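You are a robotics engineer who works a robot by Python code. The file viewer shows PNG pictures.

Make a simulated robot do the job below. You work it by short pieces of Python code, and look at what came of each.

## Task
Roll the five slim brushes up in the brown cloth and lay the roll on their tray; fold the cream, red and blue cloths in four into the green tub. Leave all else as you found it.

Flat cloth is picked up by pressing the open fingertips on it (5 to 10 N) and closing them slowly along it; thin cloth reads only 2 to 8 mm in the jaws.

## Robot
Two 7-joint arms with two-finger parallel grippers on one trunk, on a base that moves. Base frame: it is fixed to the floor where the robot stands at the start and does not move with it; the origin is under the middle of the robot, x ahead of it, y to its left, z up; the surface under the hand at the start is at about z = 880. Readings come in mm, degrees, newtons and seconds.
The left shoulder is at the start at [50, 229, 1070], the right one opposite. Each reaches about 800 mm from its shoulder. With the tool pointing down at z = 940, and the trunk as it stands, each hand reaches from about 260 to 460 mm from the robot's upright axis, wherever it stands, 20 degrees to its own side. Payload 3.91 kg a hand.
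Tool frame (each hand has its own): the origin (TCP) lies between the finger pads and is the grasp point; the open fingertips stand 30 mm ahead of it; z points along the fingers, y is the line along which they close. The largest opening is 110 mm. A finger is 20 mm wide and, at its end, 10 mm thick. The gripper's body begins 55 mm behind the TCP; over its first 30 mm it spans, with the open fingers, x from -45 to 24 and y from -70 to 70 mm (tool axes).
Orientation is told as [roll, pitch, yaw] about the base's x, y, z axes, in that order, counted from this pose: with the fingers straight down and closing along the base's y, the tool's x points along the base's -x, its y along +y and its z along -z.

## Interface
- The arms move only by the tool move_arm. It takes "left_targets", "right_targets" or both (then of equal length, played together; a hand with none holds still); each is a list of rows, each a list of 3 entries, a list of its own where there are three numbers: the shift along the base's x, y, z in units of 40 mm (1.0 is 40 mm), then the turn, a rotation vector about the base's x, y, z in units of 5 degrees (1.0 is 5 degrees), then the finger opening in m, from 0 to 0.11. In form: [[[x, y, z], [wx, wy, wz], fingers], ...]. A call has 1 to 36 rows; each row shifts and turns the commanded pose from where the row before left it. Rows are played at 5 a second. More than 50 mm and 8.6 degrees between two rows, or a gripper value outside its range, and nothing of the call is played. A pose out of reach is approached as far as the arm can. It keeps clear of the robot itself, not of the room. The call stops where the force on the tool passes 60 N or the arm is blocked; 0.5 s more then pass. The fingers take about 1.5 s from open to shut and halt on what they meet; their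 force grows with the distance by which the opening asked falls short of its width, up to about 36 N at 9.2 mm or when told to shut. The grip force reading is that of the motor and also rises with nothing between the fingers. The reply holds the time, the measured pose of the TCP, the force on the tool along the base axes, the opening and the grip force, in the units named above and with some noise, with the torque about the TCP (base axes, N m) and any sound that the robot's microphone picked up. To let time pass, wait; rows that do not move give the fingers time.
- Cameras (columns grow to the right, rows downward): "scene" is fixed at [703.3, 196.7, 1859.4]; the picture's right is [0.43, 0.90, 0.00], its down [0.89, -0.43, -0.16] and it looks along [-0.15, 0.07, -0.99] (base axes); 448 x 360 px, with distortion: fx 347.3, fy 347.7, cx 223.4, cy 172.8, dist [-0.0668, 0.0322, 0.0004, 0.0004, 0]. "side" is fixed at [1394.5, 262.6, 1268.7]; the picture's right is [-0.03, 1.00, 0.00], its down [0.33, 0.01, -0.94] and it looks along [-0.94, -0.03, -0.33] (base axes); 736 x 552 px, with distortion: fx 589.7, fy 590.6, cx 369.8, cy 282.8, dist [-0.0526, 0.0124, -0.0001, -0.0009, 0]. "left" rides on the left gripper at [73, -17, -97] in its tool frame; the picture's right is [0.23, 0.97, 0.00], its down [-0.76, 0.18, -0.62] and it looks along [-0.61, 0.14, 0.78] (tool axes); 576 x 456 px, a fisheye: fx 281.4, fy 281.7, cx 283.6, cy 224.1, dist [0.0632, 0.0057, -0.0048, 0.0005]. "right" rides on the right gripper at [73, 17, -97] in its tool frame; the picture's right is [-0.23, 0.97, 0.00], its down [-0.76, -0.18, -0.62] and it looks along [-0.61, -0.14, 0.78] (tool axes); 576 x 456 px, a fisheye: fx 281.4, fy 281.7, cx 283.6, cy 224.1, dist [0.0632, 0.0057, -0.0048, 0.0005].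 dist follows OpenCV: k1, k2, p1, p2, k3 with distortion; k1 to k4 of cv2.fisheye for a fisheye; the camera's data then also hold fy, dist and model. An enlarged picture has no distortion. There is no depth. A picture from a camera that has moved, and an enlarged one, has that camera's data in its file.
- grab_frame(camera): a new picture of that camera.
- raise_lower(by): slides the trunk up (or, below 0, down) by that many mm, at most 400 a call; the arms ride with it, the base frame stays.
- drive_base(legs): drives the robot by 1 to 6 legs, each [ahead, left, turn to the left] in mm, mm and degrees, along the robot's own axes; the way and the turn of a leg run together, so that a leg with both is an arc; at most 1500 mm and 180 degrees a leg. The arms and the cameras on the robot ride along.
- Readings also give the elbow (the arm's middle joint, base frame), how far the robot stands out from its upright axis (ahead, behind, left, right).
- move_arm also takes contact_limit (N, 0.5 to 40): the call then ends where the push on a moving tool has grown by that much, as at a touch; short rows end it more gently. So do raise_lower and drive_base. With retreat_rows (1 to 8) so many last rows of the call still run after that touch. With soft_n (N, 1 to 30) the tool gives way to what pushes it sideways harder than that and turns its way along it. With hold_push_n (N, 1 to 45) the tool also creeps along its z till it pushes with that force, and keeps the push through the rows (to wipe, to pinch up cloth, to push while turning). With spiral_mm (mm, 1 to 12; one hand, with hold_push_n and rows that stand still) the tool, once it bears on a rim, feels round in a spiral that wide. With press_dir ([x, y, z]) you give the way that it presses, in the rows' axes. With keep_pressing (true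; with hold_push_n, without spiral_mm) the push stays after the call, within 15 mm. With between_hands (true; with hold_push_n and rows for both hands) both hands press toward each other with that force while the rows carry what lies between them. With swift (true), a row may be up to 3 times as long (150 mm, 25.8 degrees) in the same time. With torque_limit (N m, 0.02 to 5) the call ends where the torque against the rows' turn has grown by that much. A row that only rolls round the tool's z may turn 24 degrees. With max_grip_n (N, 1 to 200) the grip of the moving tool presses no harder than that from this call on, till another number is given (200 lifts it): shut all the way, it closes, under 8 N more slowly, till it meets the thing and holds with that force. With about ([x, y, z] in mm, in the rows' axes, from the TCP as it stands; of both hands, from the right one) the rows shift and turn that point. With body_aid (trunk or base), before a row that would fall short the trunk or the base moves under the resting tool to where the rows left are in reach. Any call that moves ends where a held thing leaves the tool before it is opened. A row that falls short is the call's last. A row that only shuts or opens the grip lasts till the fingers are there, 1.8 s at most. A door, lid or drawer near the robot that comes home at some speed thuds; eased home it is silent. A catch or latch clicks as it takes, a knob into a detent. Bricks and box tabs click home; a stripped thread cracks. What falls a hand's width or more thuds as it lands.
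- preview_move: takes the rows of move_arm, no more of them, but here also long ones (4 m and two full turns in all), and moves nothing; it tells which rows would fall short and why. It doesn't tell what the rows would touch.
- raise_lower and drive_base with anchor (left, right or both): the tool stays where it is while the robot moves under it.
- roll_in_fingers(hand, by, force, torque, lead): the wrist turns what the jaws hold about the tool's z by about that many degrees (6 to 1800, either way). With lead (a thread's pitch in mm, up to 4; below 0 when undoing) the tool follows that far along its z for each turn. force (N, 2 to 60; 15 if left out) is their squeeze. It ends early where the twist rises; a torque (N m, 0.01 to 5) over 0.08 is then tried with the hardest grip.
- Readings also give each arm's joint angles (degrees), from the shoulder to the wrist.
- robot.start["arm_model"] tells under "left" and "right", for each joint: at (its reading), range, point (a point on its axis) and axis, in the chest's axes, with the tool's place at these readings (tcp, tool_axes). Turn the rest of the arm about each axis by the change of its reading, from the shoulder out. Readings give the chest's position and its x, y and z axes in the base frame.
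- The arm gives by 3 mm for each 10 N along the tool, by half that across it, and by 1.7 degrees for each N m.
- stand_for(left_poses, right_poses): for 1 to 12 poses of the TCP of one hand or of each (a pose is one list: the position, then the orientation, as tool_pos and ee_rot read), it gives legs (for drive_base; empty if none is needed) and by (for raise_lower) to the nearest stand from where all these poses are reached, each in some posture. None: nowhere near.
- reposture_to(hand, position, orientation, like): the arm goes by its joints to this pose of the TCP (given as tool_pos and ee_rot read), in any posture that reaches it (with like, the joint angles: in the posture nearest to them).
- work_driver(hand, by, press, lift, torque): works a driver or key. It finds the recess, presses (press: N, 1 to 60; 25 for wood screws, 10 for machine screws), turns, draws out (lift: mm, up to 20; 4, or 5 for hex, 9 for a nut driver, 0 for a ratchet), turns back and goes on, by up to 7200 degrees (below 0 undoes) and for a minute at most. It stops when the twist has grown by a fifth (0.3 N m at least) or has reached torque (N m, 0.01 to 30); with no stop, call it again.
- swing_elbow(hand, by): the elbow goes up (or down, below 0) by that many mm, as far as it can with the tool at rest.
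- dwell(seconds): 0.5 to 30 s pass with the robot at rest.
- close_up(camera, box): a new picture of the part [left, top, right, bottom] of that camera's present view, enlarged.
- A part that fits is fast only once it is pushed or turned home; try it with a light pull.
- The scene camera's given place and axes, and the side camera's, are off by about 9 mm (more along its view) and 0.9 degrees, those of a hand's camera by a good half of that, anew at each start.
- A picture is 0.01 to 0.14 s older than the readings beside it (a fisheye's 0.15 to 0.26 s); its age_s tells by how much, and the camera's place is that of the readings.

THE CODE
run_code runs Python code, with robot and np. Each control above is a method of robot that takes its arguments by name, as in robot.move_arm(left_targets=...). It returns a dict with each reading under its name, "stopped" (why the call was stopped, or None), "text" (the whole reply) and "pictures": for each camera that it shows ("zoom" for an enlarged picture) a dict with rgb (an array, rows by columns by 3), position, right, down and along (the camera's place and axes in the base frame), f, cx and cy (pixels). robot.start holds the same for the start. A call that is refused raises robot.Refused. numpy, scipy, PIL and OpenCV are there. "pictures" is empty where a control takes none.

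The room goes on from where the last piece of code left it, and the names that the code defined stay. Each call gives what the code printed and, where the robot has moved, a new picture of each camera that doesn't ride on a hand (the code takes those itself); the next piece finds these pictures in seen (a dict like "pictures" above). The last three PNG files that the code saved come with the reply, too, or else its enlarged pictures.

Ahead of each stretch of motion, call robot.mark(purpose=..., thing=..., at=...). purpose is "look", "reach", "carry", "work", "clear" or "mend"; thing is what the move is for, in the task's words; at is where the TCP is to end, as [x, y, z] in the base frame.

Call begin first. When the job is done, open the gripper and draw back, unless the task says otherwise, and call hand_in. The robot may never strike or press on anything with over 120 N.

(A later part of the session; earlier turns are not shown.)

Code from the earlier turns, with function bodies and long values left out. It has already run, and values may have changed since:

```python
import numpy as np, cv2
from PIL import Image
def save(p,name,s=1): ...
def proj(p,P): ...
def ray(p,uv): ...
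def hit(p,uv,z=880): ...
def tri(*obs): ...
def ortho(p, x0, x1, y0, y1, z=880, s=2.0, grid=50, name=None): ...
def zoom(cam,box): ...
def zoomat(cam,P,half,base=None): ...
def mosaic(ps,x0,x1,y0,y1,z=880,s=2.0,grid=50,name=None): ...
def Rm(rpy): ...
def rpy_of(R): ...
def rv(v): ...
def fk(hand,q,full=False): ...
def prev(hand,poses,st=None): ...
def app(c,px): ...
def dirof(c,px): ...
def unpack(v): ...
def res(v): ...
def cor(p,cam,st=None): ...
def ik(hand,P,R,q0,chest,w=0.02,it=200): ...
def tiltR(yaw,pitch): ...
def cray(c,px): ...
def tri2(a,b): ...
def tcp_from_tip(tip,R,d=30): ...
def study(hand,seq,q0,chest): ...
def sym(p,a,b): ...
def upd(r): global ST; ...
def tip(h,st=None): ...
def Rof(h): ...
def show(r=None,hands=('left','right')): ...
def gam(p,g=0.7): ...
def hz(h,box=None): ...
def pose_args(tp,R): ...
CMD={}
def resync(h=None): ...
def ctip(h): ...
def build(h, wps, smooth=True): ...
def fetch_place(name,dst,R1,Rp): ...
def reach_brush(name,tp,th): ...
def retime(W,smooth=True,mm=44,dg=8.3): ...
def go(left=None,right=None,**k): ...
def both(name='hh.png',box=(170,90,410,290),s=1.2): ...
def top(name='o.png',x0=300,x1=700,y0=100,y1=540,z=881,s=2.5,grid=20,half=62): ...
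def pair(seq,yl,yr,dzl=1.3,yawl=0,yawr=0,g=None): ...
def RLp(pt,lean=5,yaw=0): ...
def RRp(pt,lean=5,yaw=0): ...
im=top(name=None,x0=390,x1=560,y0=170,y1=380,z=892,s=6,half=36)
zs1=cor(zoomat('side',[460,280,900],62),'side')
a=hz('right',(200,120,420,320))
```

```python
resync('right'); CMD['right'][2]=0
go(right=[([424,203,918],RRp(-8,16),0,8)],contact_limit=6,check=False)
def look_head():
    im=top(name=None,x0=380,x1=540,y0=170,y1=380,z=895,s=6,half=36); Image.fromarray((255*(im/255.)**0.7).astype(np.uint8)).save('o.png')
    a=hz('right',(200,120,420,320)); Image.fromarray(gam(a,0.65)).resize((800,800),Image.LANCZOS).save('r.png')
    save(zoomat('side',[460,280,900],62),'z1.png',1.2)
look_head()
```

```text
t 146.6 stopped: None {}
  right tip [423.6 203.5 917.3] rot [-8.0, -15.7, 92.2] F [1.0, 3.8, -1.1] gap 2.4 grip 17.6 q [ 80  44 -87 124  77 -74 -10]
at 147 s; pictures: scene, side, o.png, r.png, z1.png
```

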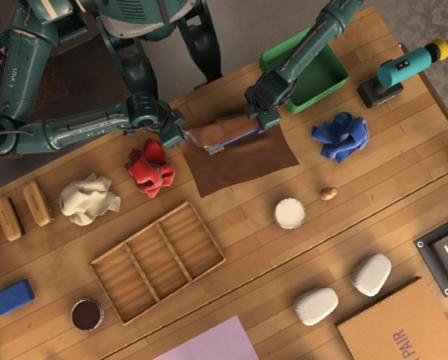

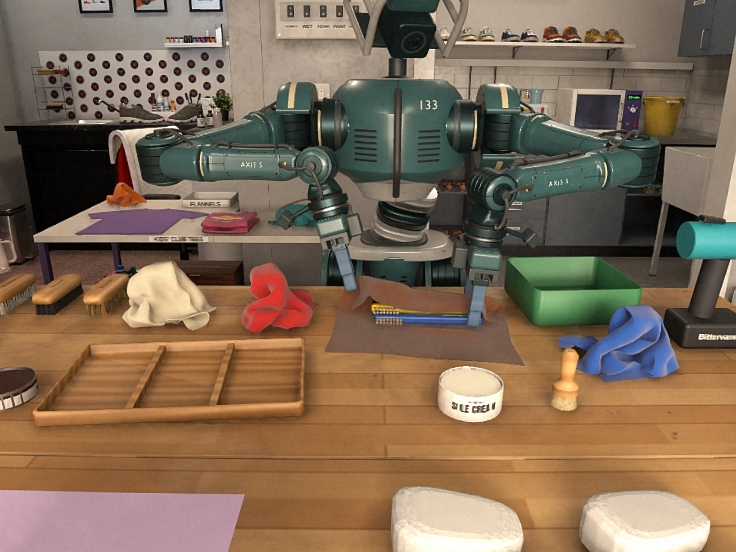

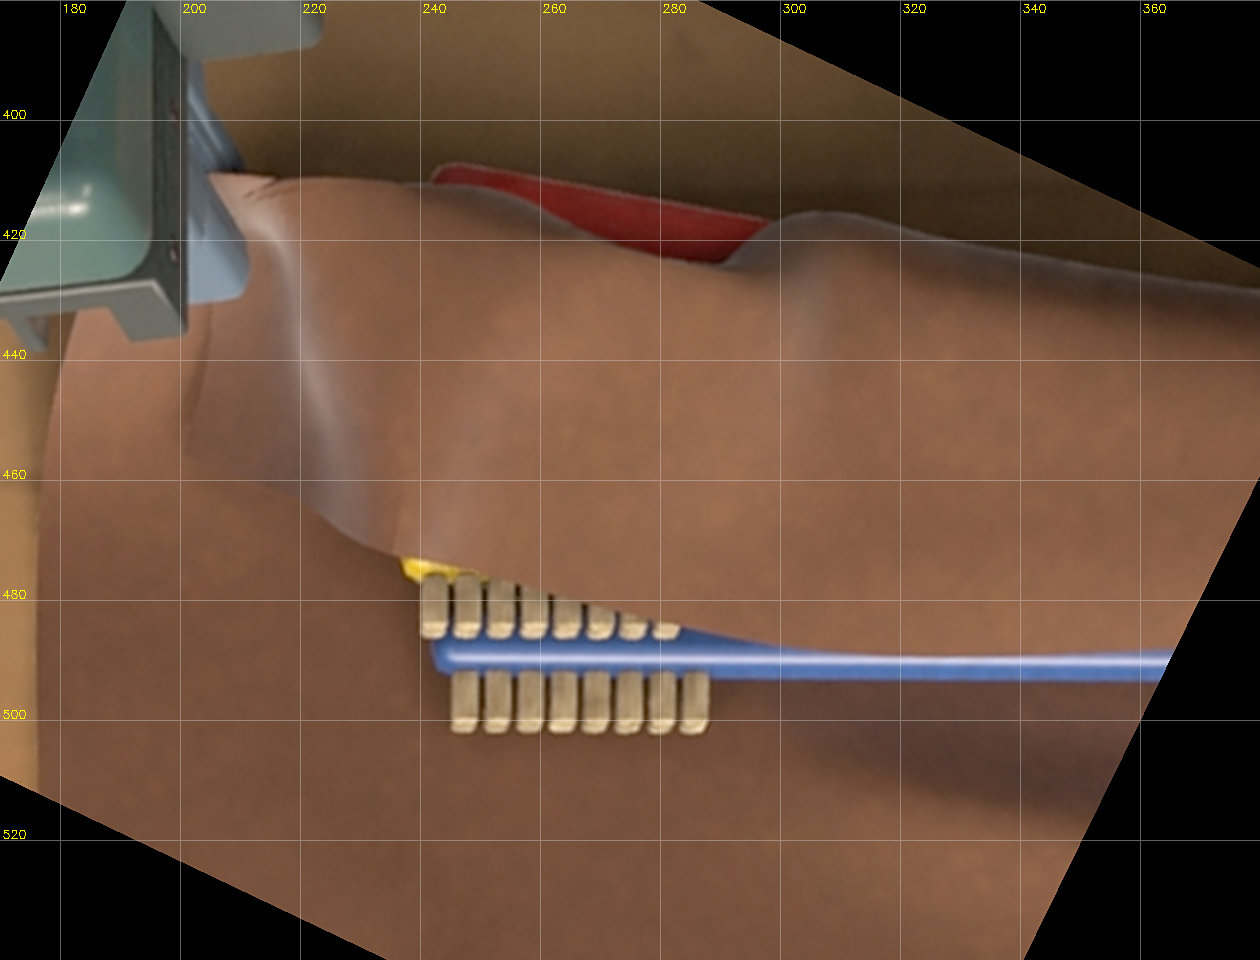

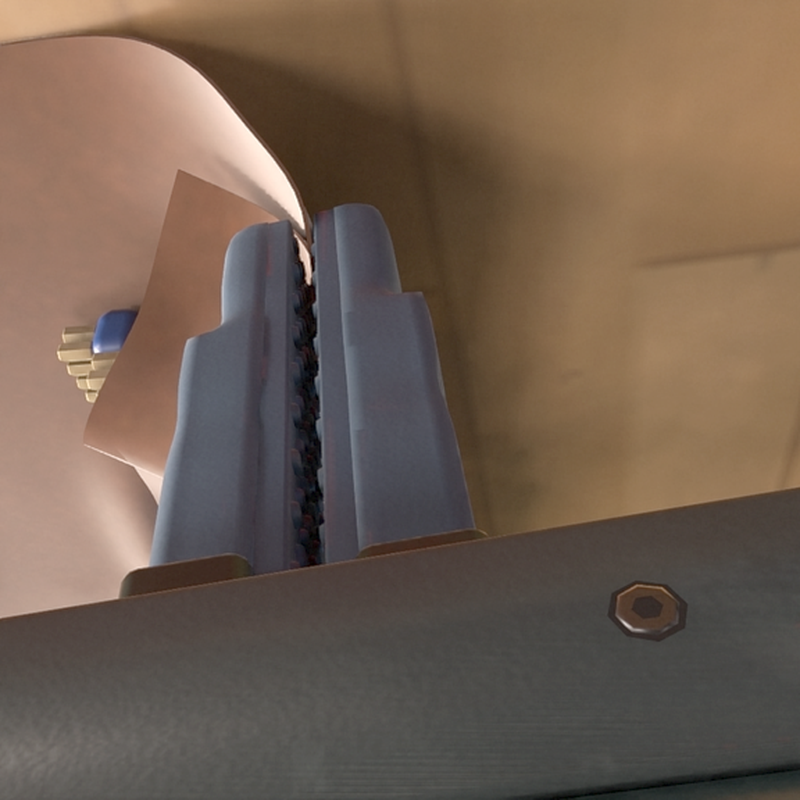

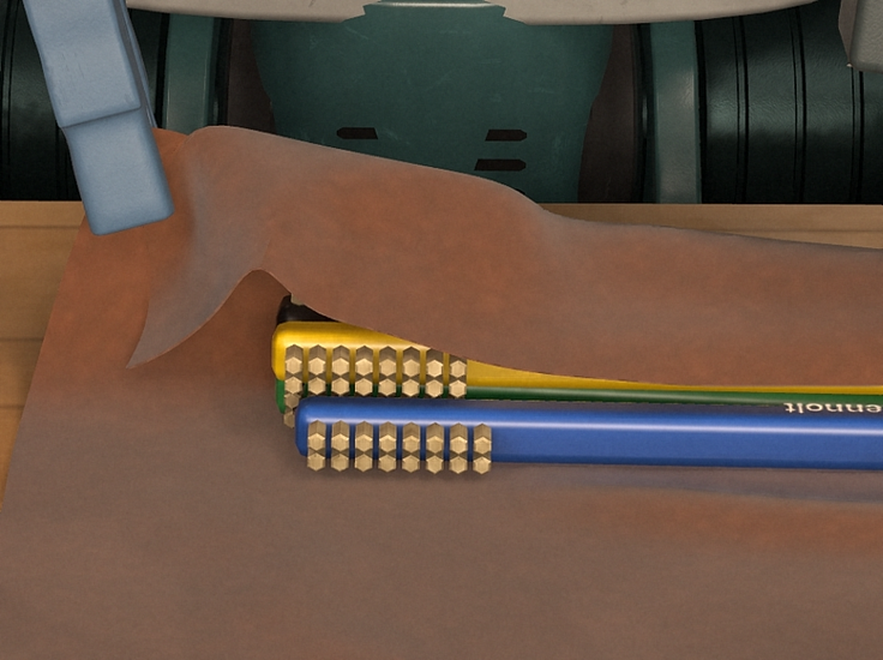

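```python
resync(); CMD['right'][2]=0
robot.mark(purpose='mend',thing='red slim brush, caught in the brown cloth',at=[415,235,970])
go(right=[([428,207,901],RRp(-3,6),0,5),(None,None,30,2),([420,215,945],RRp(-10,0),34,4)],check=False)
resync(); CMD['left'][2]=56
go(left=[(None,None,72,2),([462,410,935],RLp(0),72,3),([448,446,940],RLp(0,0),56,3)],check=False)
im=top(name=None,x0=370,x1=650,y0=160,y1=500,z=892,s=4,half=42); Image.fromarray((255*(im/255.)**0.7).astype(np.uint8)).save('o.png')
a=hz('right',(190,100,430,330)); b=hz('left',(140,100,380,330))
Image.fromarray(np.hstack([gam(a,0.65),gam(b,0.65)])).resize((1536,768),Image.LANCZOS).save('r.png')
zs1=cor(zoomat('side',[460,325,900],100),'side'); save(zs1,'z1.png',1.5)
```

```text
t 149.7 stopped: None {}
  right tip [420.  214.1 945.5] rot [-10.1, 0.2, 90.0] F [0.2, -0.3, -0.2] gap 33.8 grip 0.2 q [ 90  30 -90 121  79 -90   1]
t 152.0 stopped: None {}
  left tip [448.1 445.6 939.9] rot [0.0, 0.2, -89.9] F [-0.4, 0.4, 0.4] gap 57.1 grip 0.1 q [ 90  46 -91 114  90 -89 -22]
at 155 s; pictures: scene, side, o.png, r.png, z1.png
```

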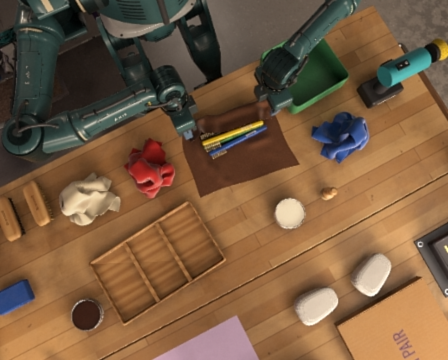

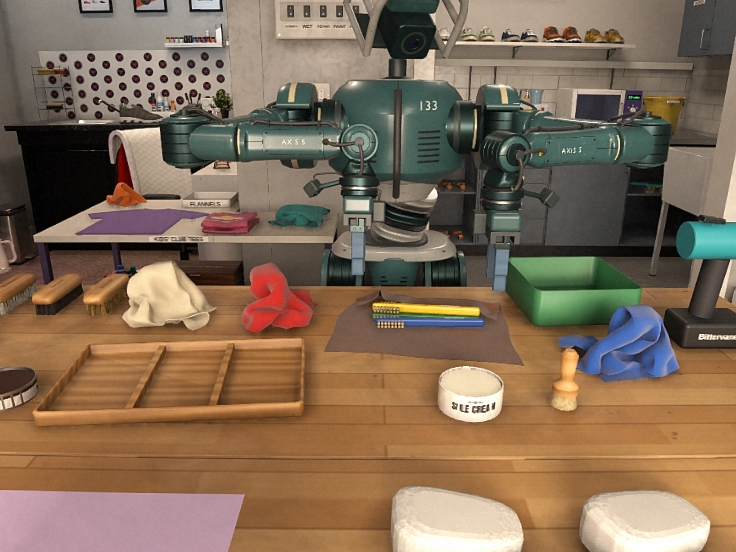

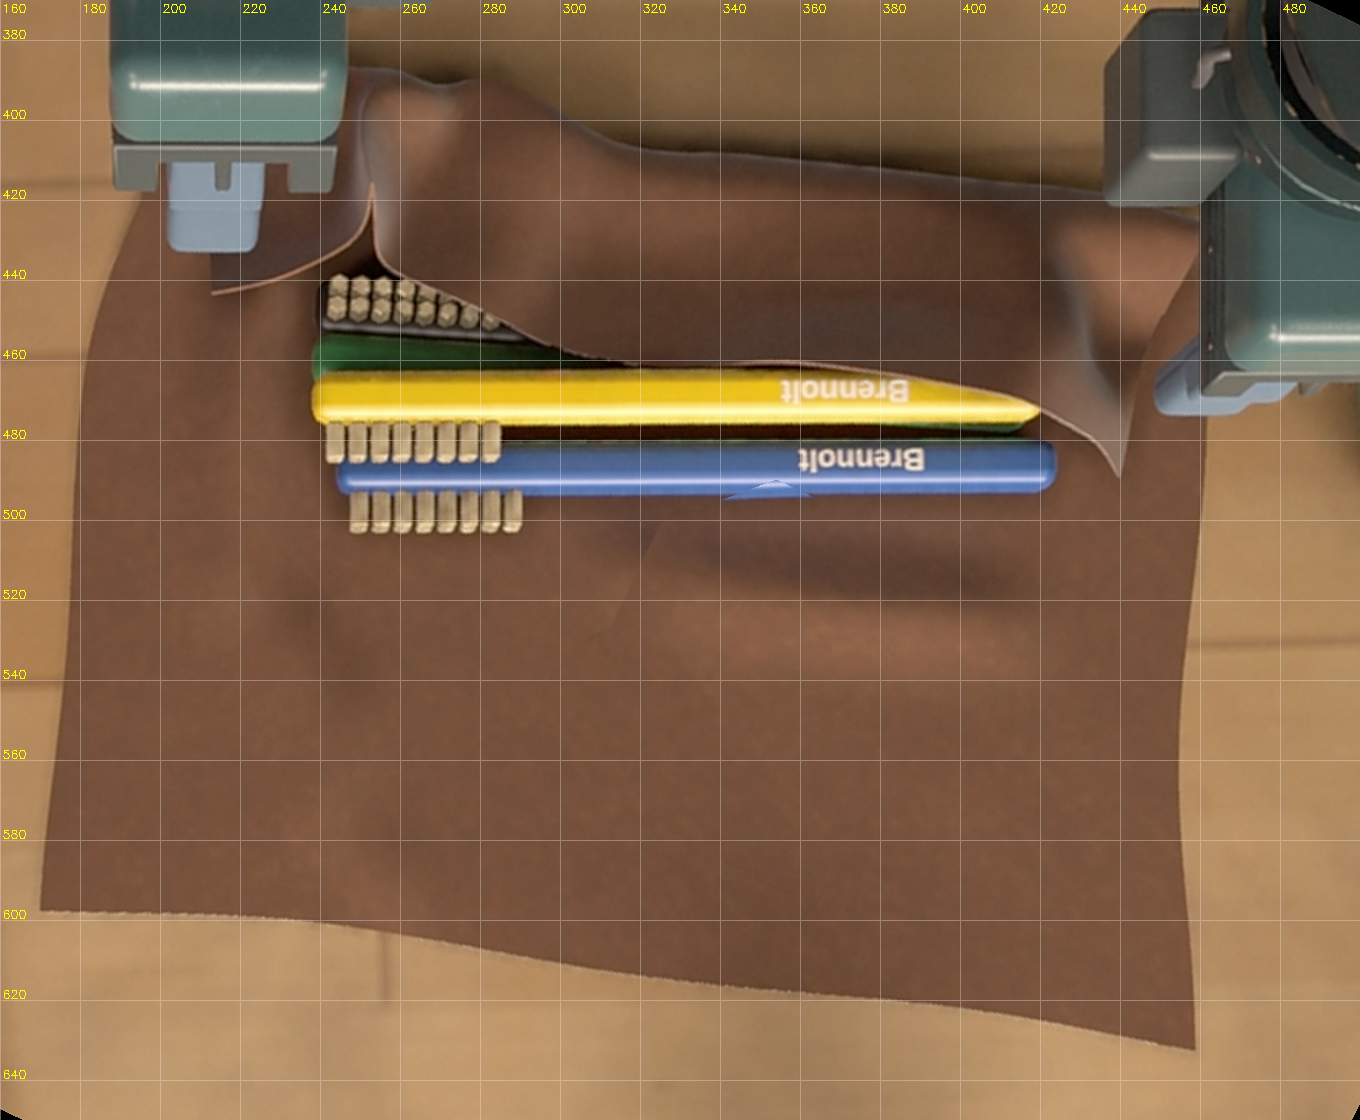

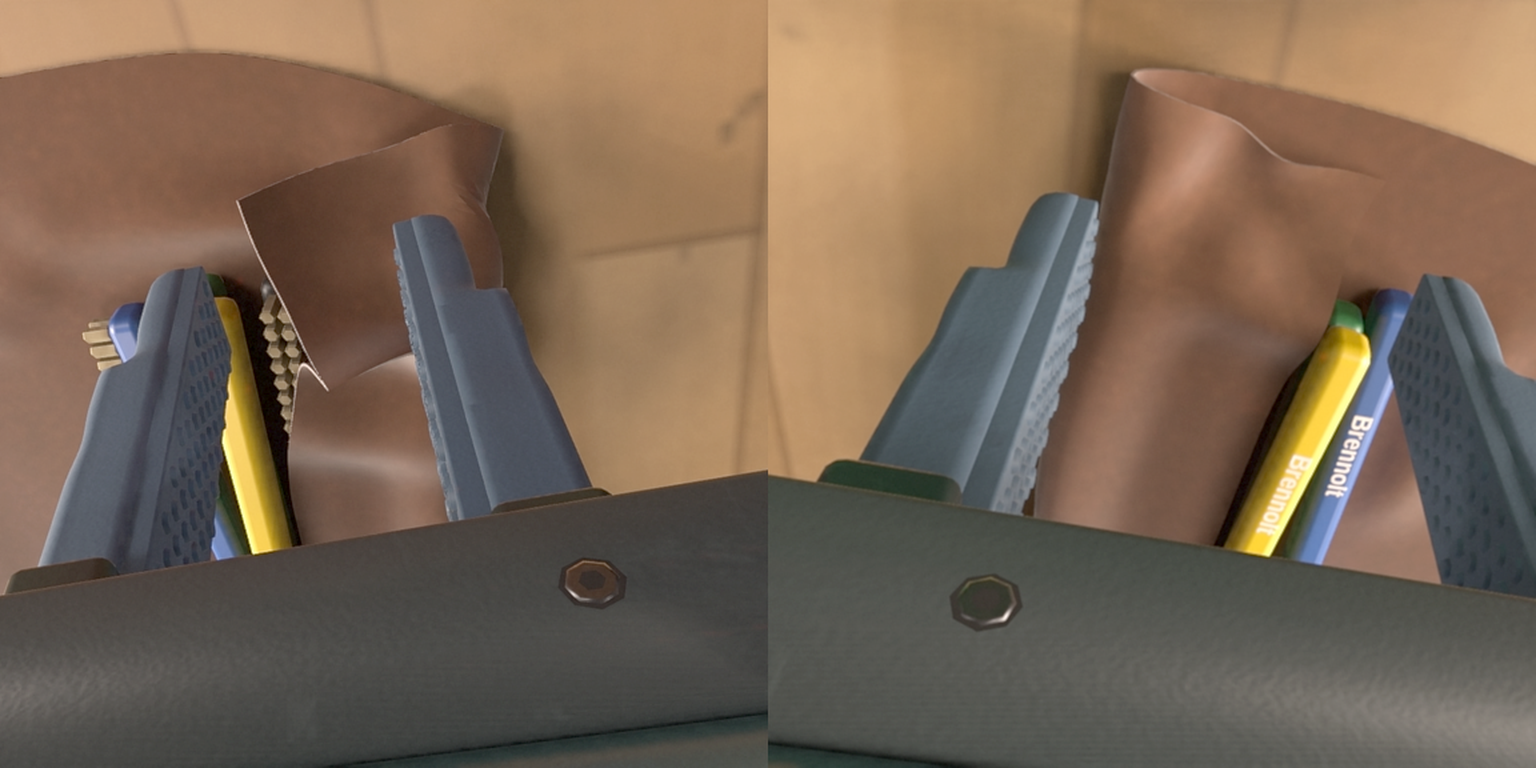

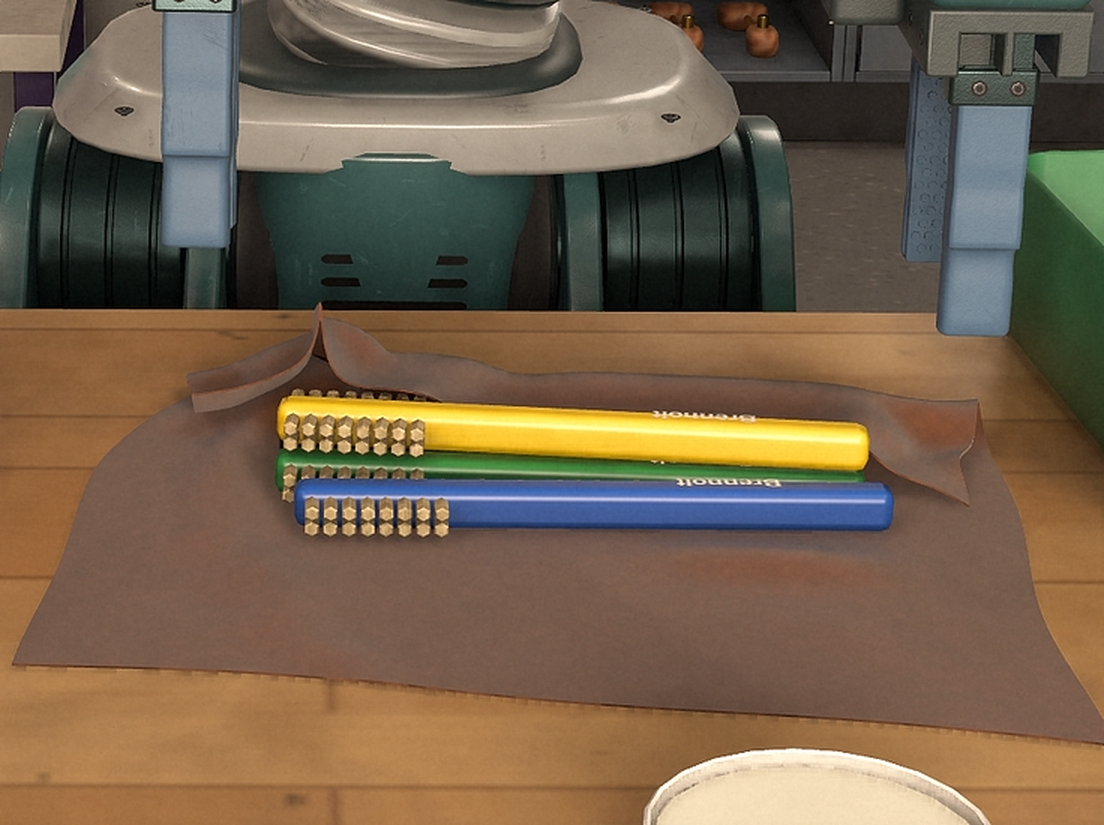

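```python
z=cor(zoomat('side',[420,255,900],45),'side'); Image.fromarray(gam(z,0.5)).resize((1104,825),Image.LANCZOS).save('z1.png')
a2=hz('right',(250,140,380,270)); b2=hz('left',(230,130,360,260))
Image.fromarray(np.hstack([gam(a2,0.45),gam(b2,0.45)])).resize((1536,768),Image.LANCZOS).save('r.png')
z=cor(zoomat('scene',[420,260,900],30),'scene'); Image.fromarray(gam(z,0.5)).resize((1120,895),Image.LANCZOS).save('z2.png')
```

```text
at 160 s; pictures: z1.png, r.png, z2.png
```

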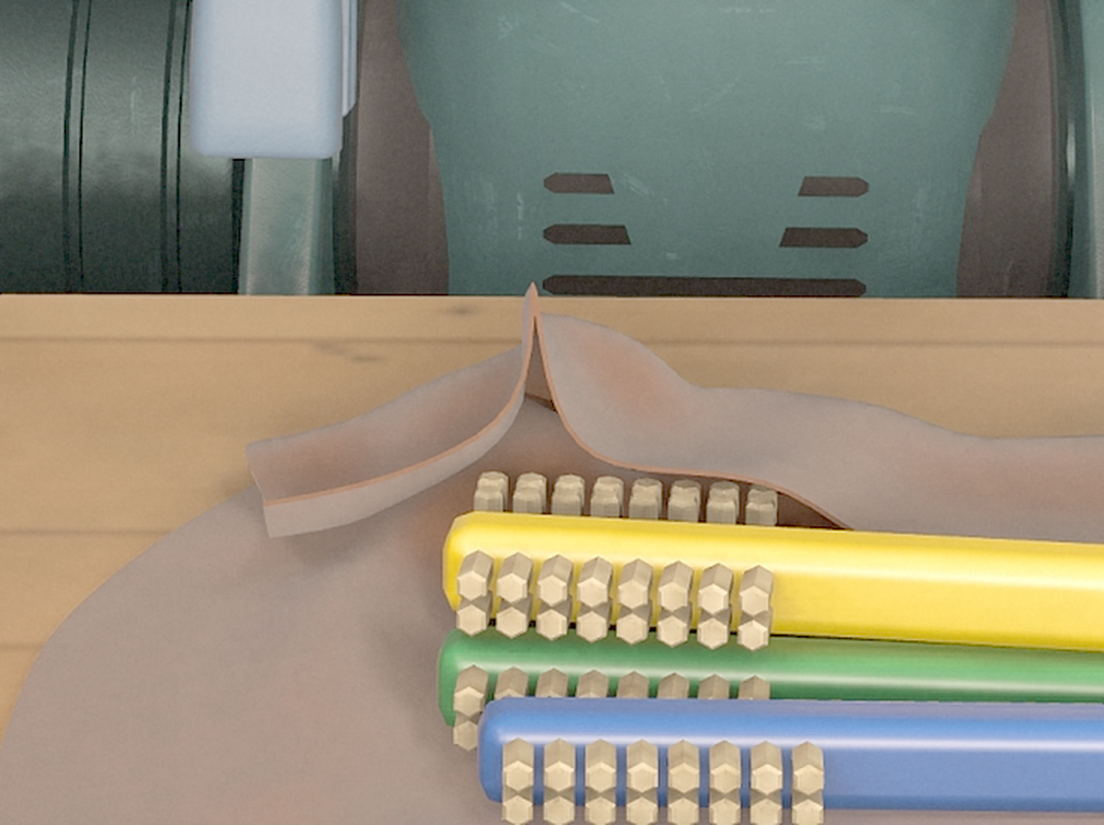

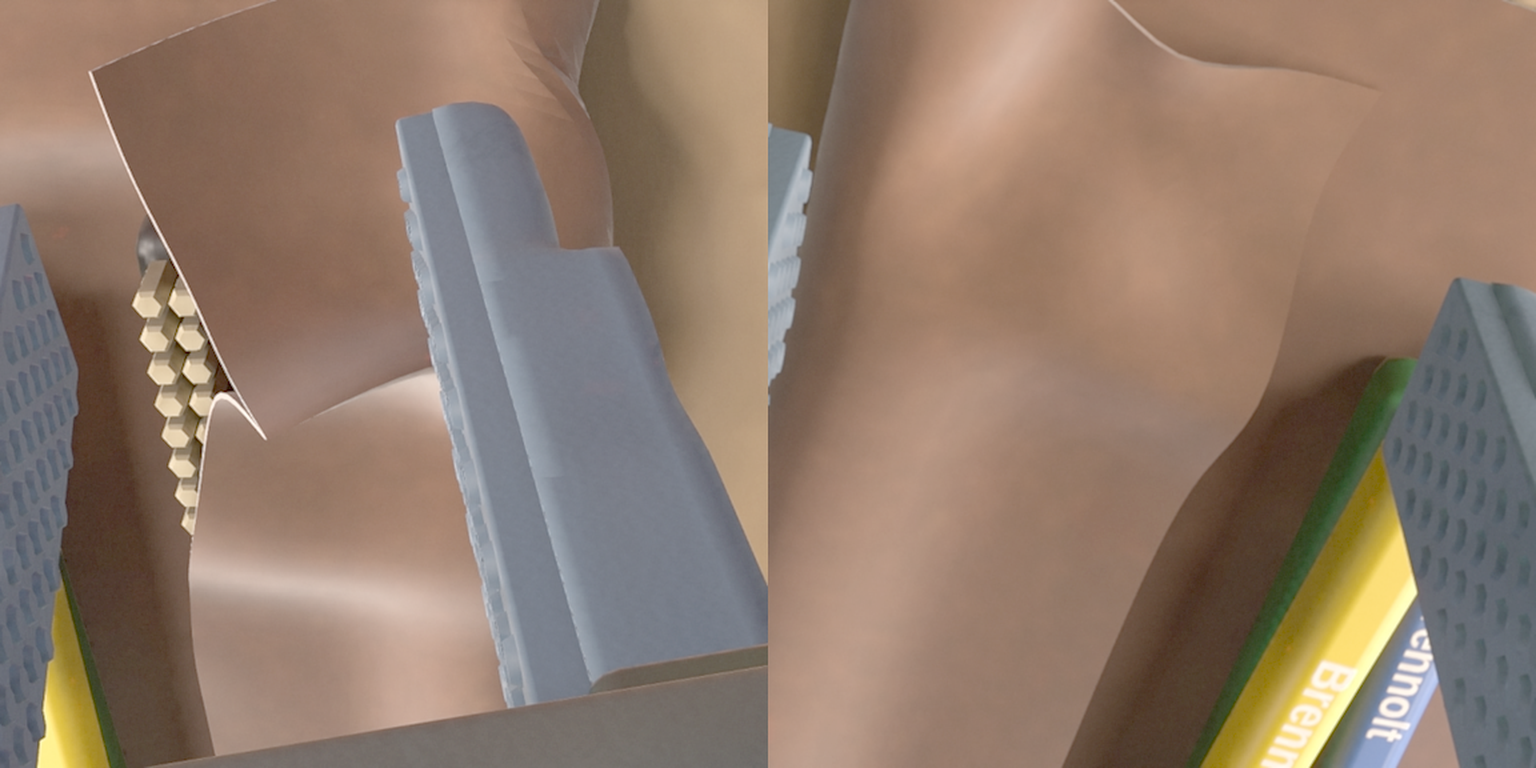

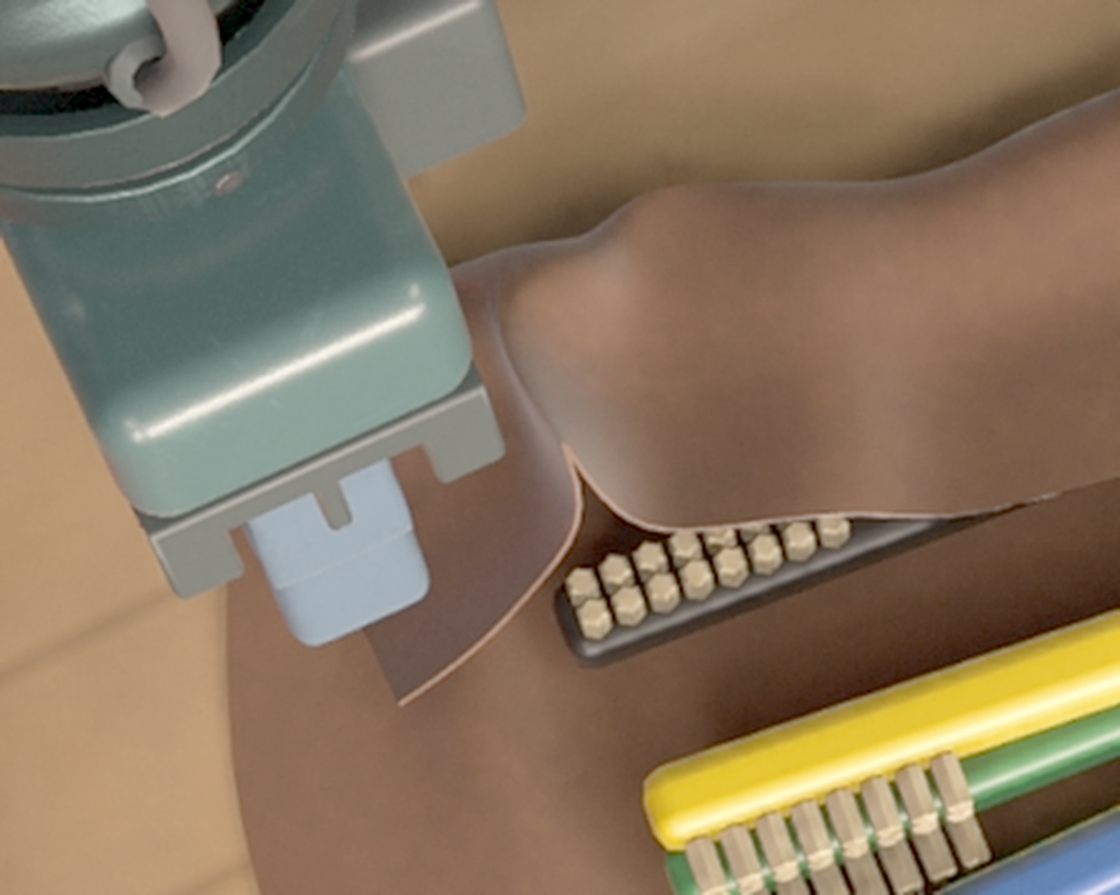

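```python
def topg(x0=370,x1=650,y0=160,y1=500,z=892,s=3.5,name='o.png',half=None):
    half=half or int(max(x1-x0,y1-y0)*0.36*0.78)
    p=cor(zoomat('scene',[(x0+x1)/2,(y0+y1)/2,z],half),'scene')
    im=mosaic([p],x0,x1,y0,y1,z=z,s=s,grid=20); Image.fromarray((255*(im/255.)**0.7).astype(np.uint8)).save(name); return p
topg(); 
zs1=cor(zoomat('side',[460,325,900],100),'side'); save(zs1,'z1.png',1.5)
```

```text
at 160 s; pictures: o.png, z1.png
```

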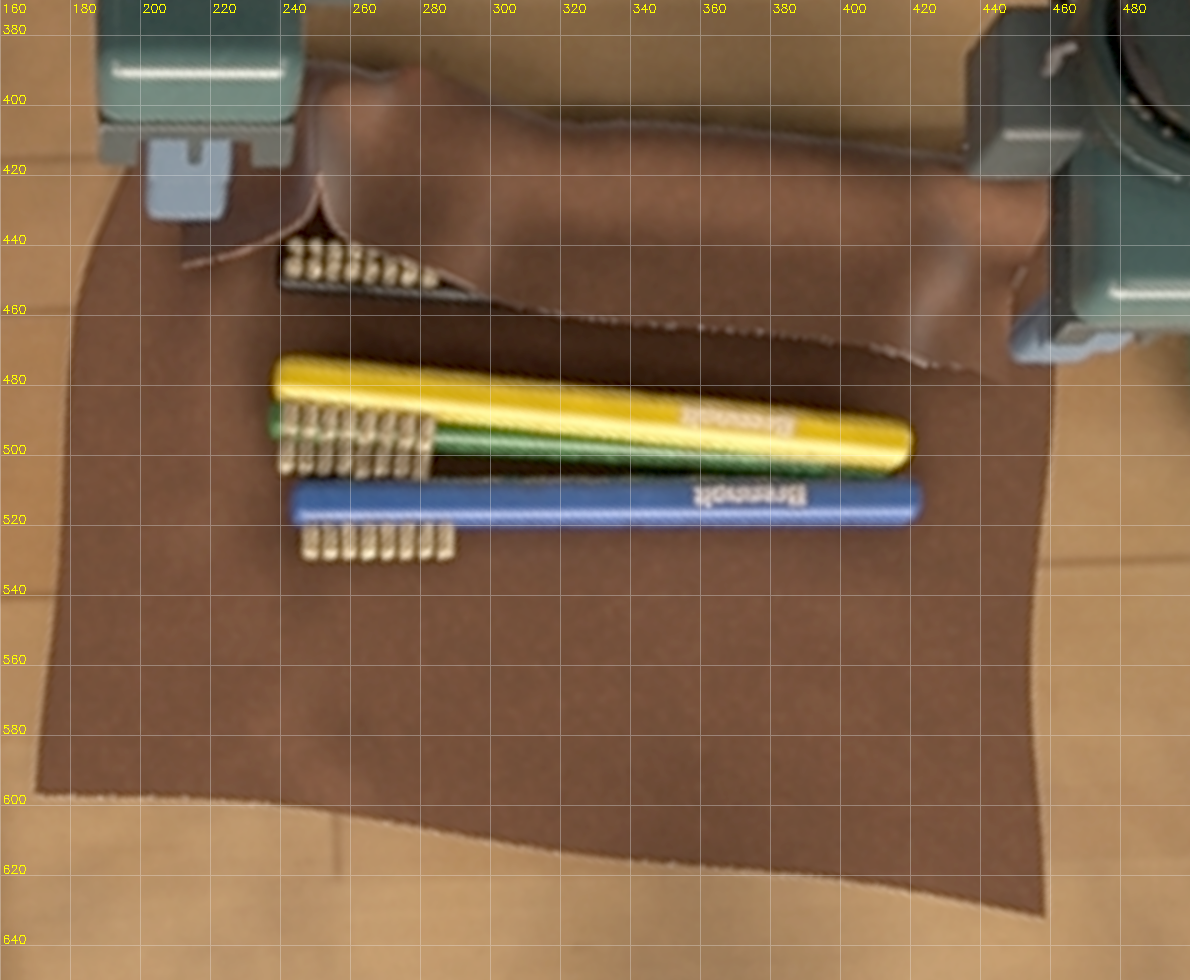

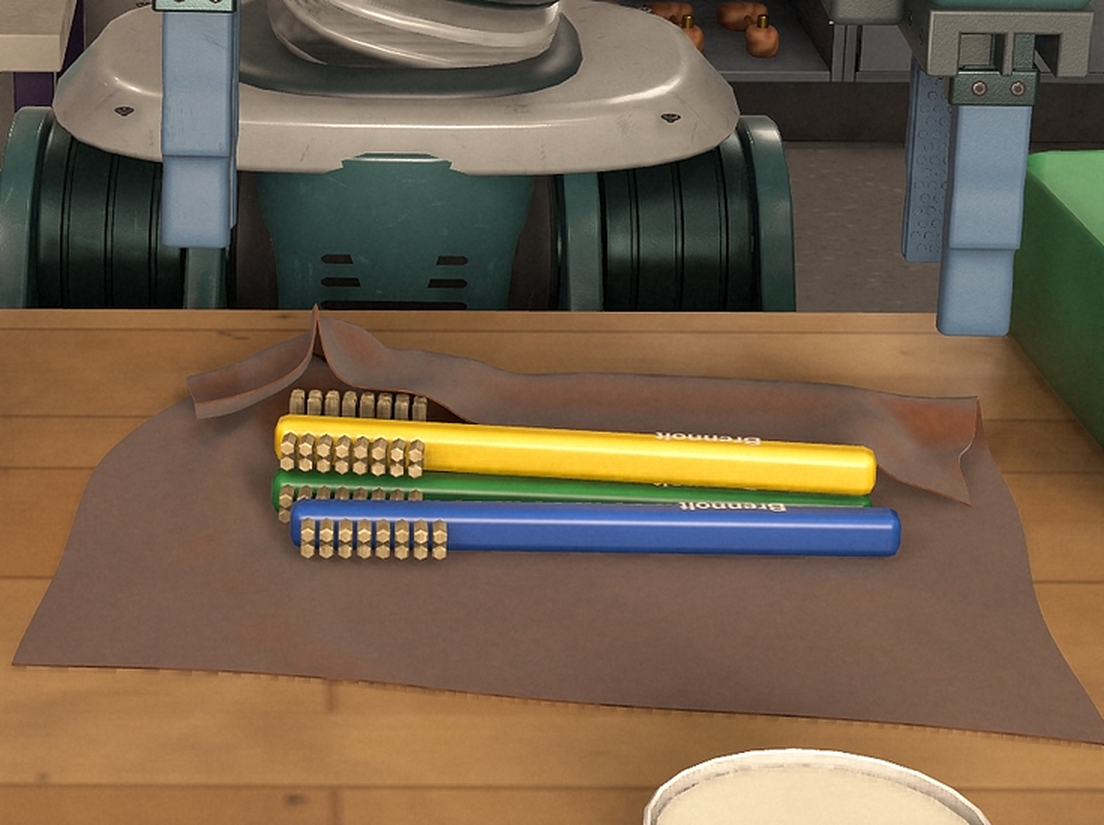

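```python
resync(); CMD['right'][2]=34; CMD['left'][2]=57
robot.mark(purpose='mend',thing='open the flap of the brown cloth',at=[345,328,925])
L=[([496,438,925],RLp(0,0),6,4),([497,437,886],RLp(0,0),6,3),([420,438,886],RLp(0,0),6,6),([352,440,887],RLp(0,0),6,6),([345,425,935],RLp(0,0),6,3)]
Rr=[([466,218,928],RRp(0,0),6,4),([466,218,890],RRp(0,0),6,3),([400,216,890],RRp(0,0),6,6),([338,216,888],RRp(0,0),6,6),([335,222,935],RRp(0,0),6,3)]
go(left=L,right=Rr)
topg(x0=300,x1=650); 
zs1=cor(zoomat('side',[430,325,900],100),'side'); save(zs1,'z1.png',1.5)
both(box=(150,60,450,330));
```

```text
t 164.6 stopped: None {}
  left tip [344.4 425.2 935.1] rot [0.0, -0.2, -90.2] F [-0.6, 0.4, 0.3] gap 6.1 grip 0.0 q [ 88  48 -91 135  87 -89  -3]
  right tip [335.1 222.2 935.4] rot [-0.2, -0.2, 89.9] F [0.1, 0.0, -0.3] gap 5.6 grip 0.0 q [ 85  28 -89 129  86 -92  11]
at 167 s; pictures: scene, side, o.png, z1.png, hh.png
```

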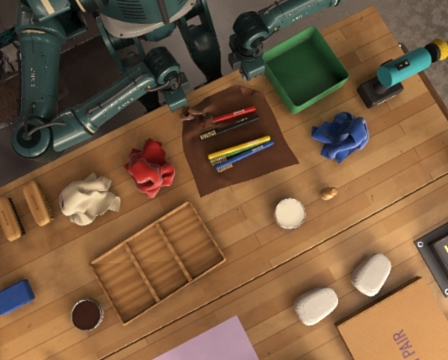

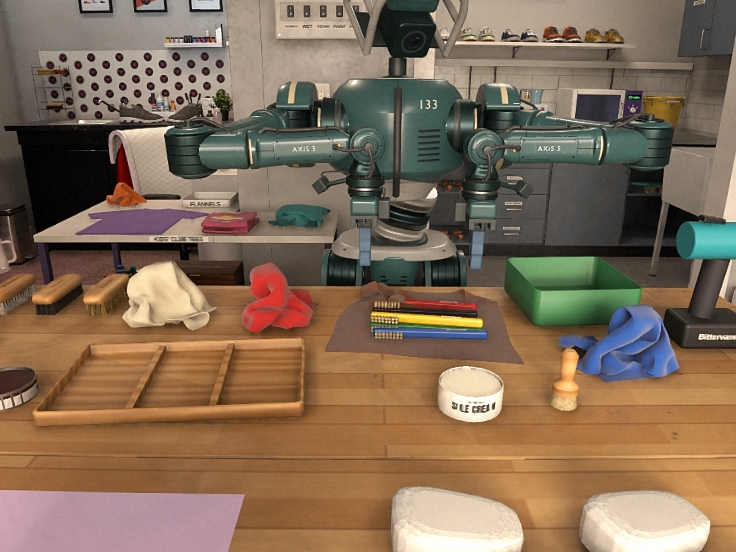

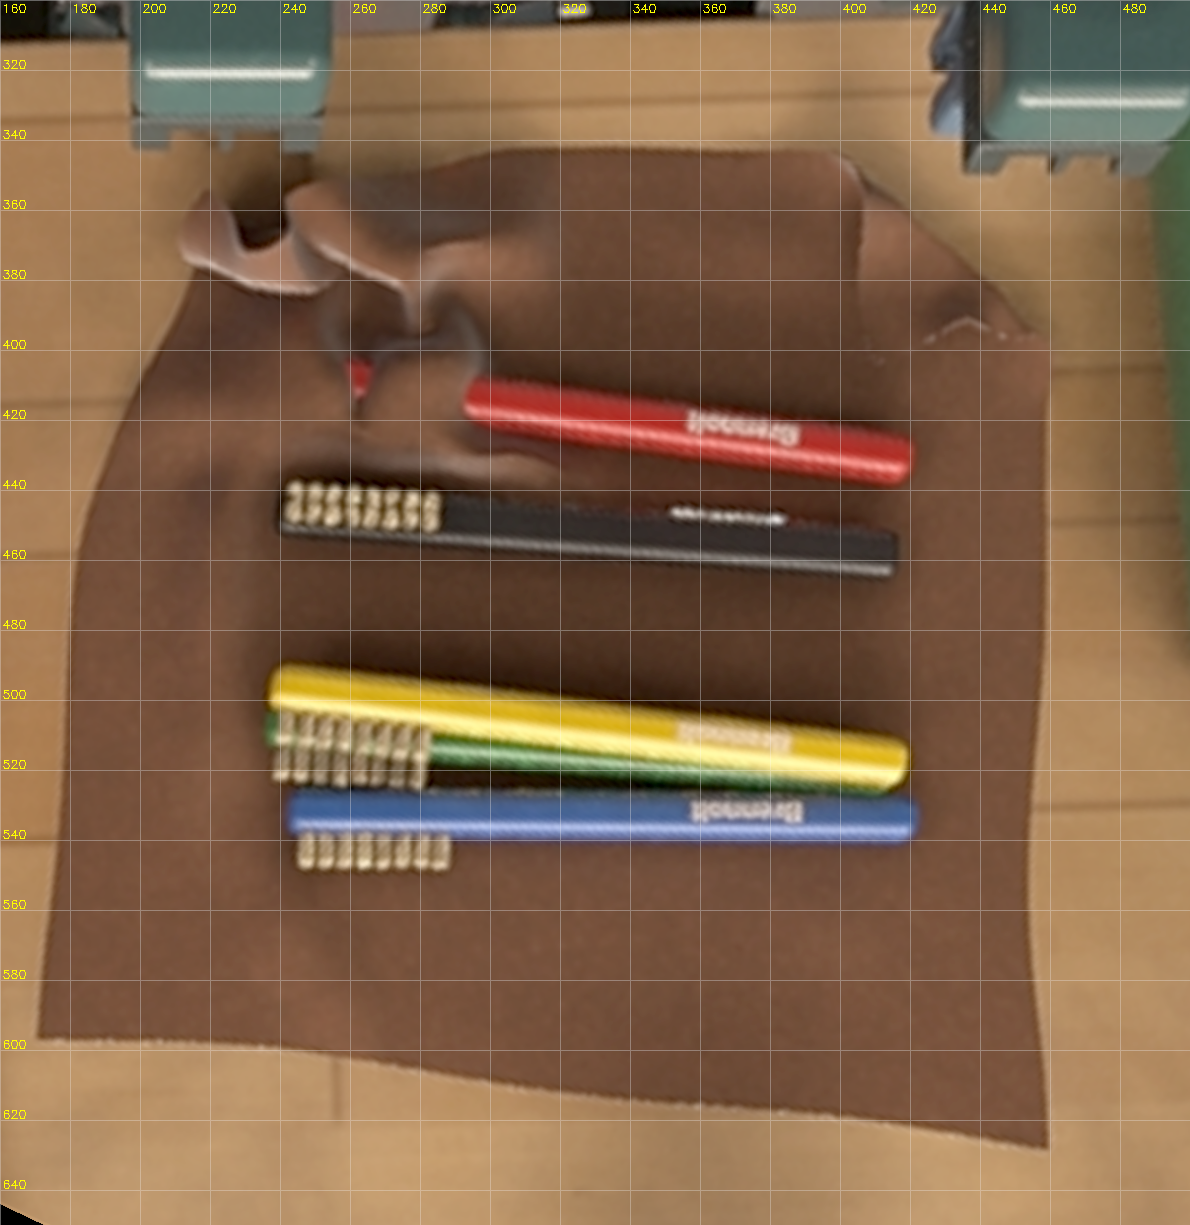

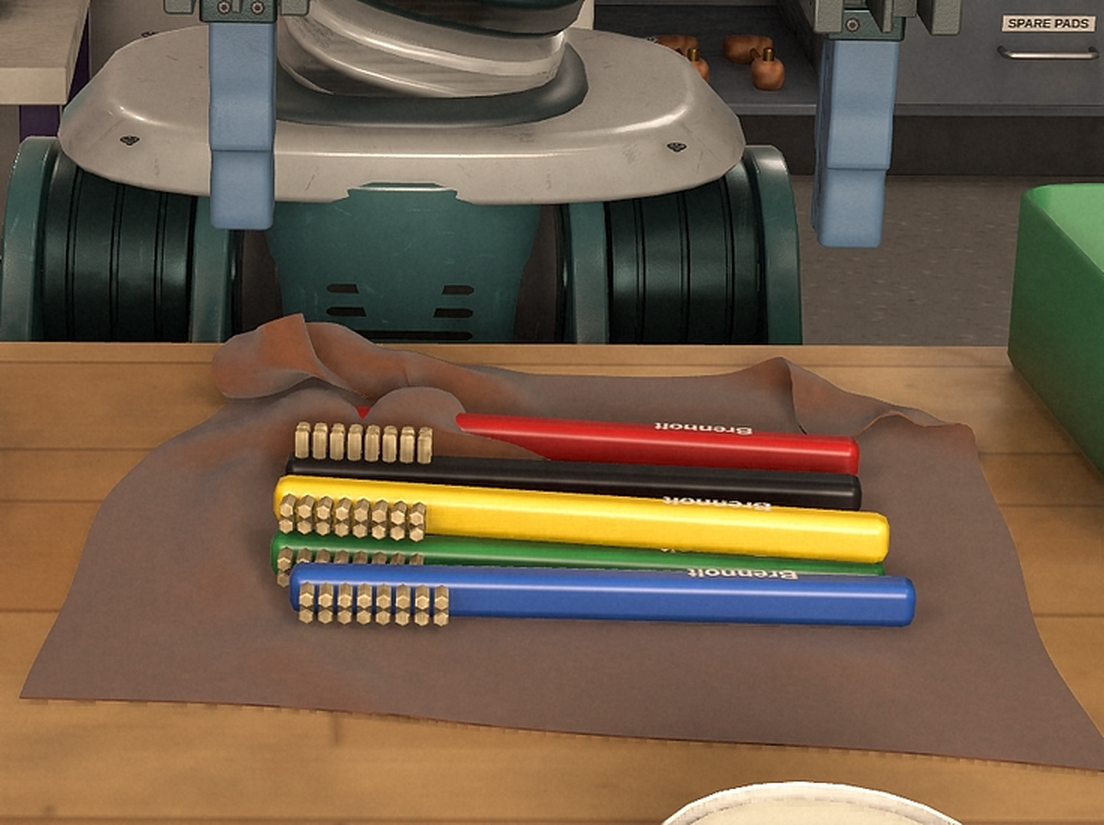

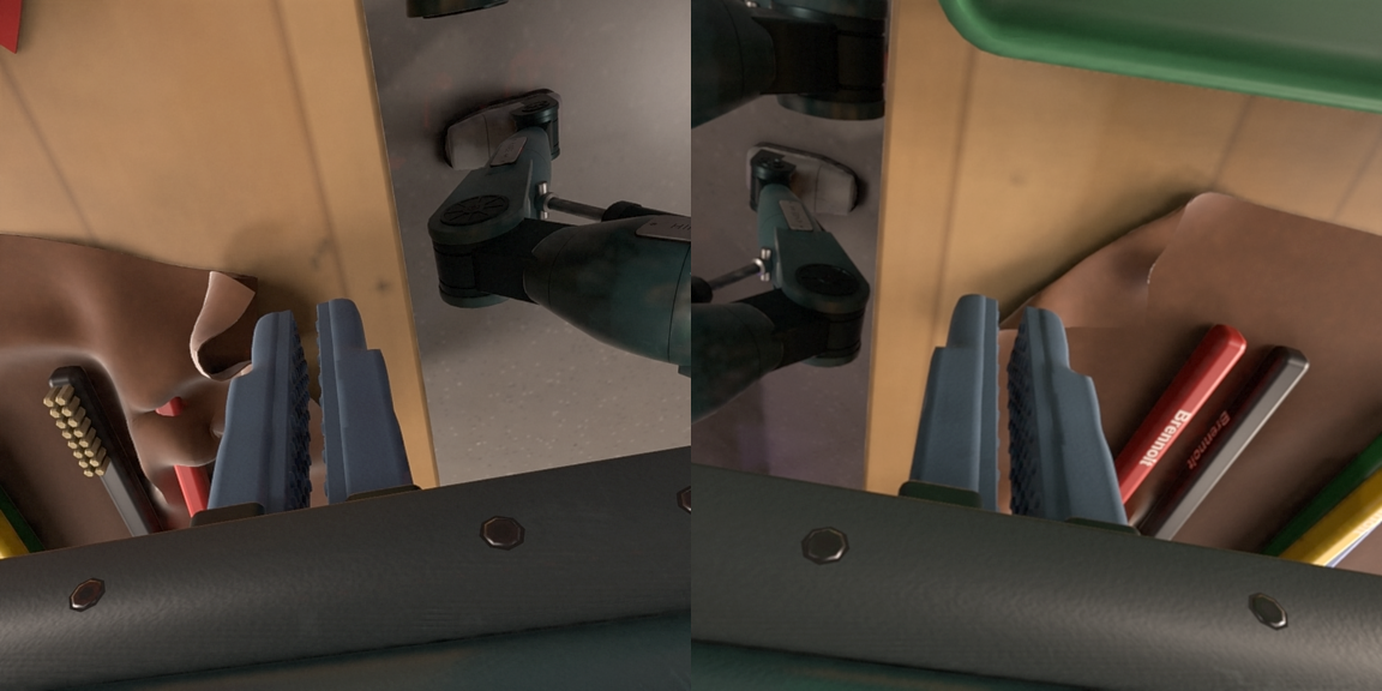

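```python
resync(); CMD['right'][2]=6; CMD['left'][2]=6
robot.mark(purpose='mend',thing='red slim brush, draw it out of the cloth',at=[426,384,915])
Rg=RLp(0,0,-8)
L=[([415,392,928],Rg,21,4),([426.5,384,905],Rg,21,2),([426.5,384,886],Rg,21,2)]
Rr=[([400,212,932],RRp(0,3),3,4),([412,212,905],RRp(0,3),3,2),([412,212,884],RRp(0,3),3,2)]
go(left=L,right=Rr,check=False)
a,b=both(box=(170,90,410,310));
```

```text
t 168.9 stopped: None {}
  left tip [427.  384.3 886.1] rot [-0.3, -0.1, -97.9] F [-0.8, 0.3, 0.5] gap 21.1 grip 0.1 q [ 84  36 -95 114  83 -84 -19]
  right tip [412.2 212.2 884.1] rot [0.0, -2.8, 90.0] F [0.1, 0.3, -0.2] gap 2.6 grip 0.0 q [ 81  31 -92 115  80 -84  -6]
at 169 s; pictures: scene, side, hh.png
```

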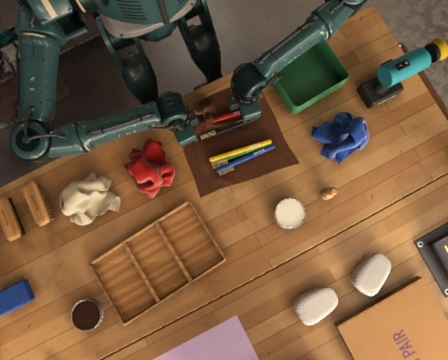

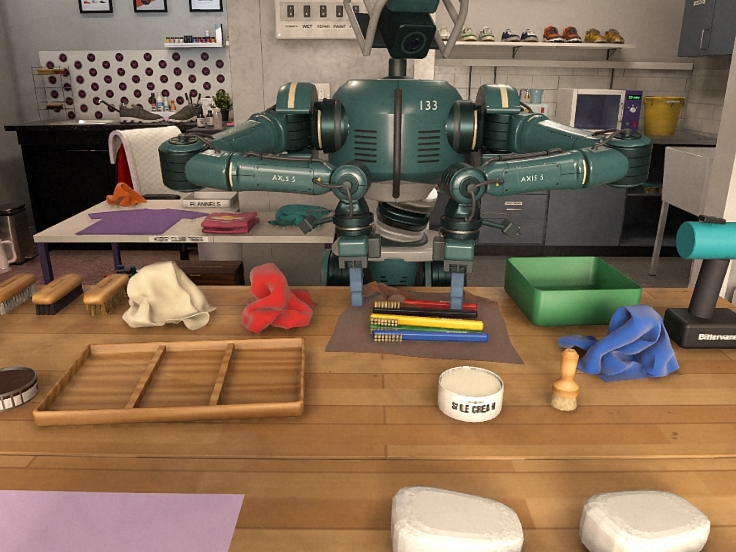

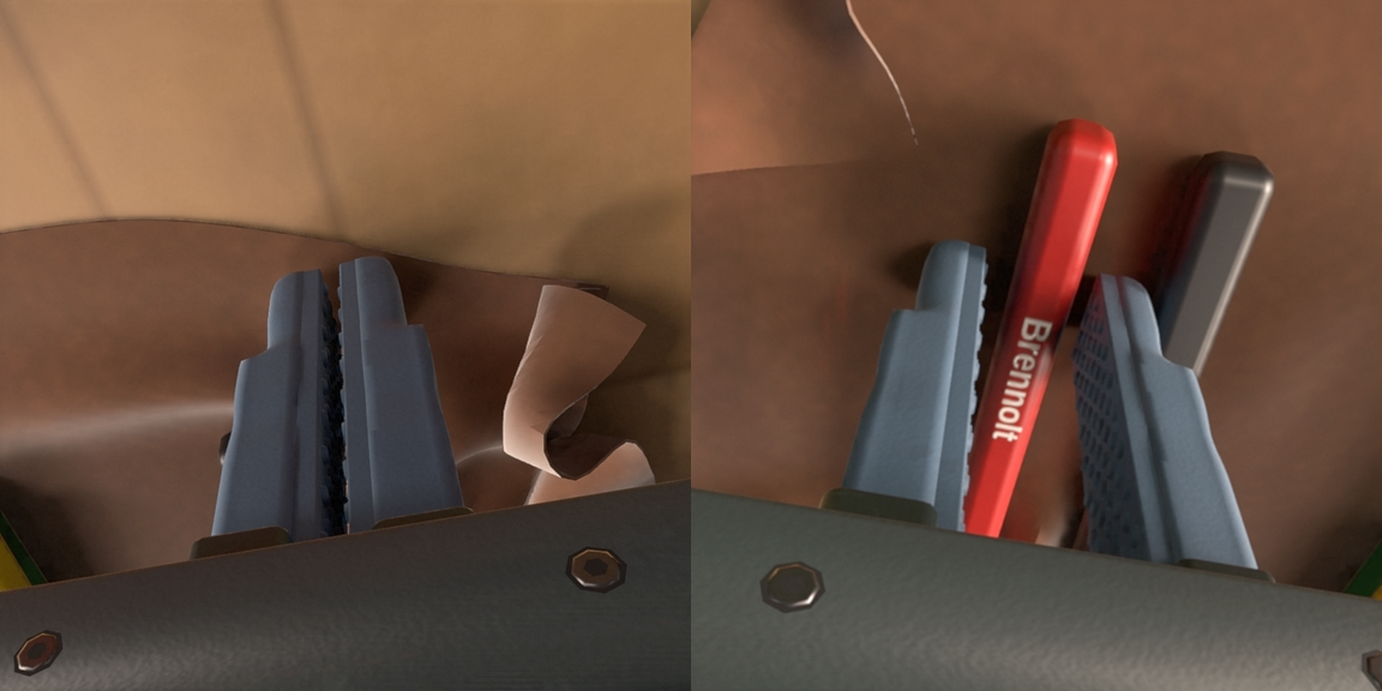

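```python
resync(); CMD['right'][2]=3; CMD['left'][2]=21
go(left=[([426,384,886],Rg,0,2),(None,None,0,2)],right=[([412,212,878],RRp(0,3),3,2),(None,None,3,2)],check=False,max_grip_n=200)
resync('left'); CMD['left'][2]=0
ax=np.array([np.sin(np.radians(8)),np.cos(np.radians(8)),0])
go(left=[(ctip('left')+ax*60+[0,0,8],None,0,12)],check=False,contact_limit=7,smooth=False); show(hands=['right'])
topg(x0=320,x1=650); 
zs1=cor(zoomat('side',[430,325,900],100),'side'); save(zs1,'z1.png',1.5)
```

```text
t 172.0 stopped: None {}
  left tip [425.3 383.8 886.4] rot [0.4, 0.1, -97.9] F [-0.6, 0.6, 1.1] gap 11.7 grip 36.4 q [ 84  36 -95 114  82 -84 -19]
  right tip [411.9 212.3 880.7] rot [-0.1, -2.8, 90.0] F [-0.2, -0.4, 7.1] gap 2.6 grip 0.0 q [ 80  31 -92 114  80 -84  -6]
t 175.0 stopped: None {}
  left tip [434.  442.7 894.6] rot [0.4, 0.2, -97.9] F [-0.9, -4.5, -0.5] gap 11.7 grip 36.0 q [ 85  46 -94 116  83 -85 -27]
  right tip [412.1 213.8 880.9] rot [-0.3, -3.2, 90.1] F [0.7, 3.6, 5.7] gap 2.6 grip 0.0 q [ 80  31 -92 115  80 -84  -6]
at 176 s; pictures: scene, side, o.png, z1.png
```

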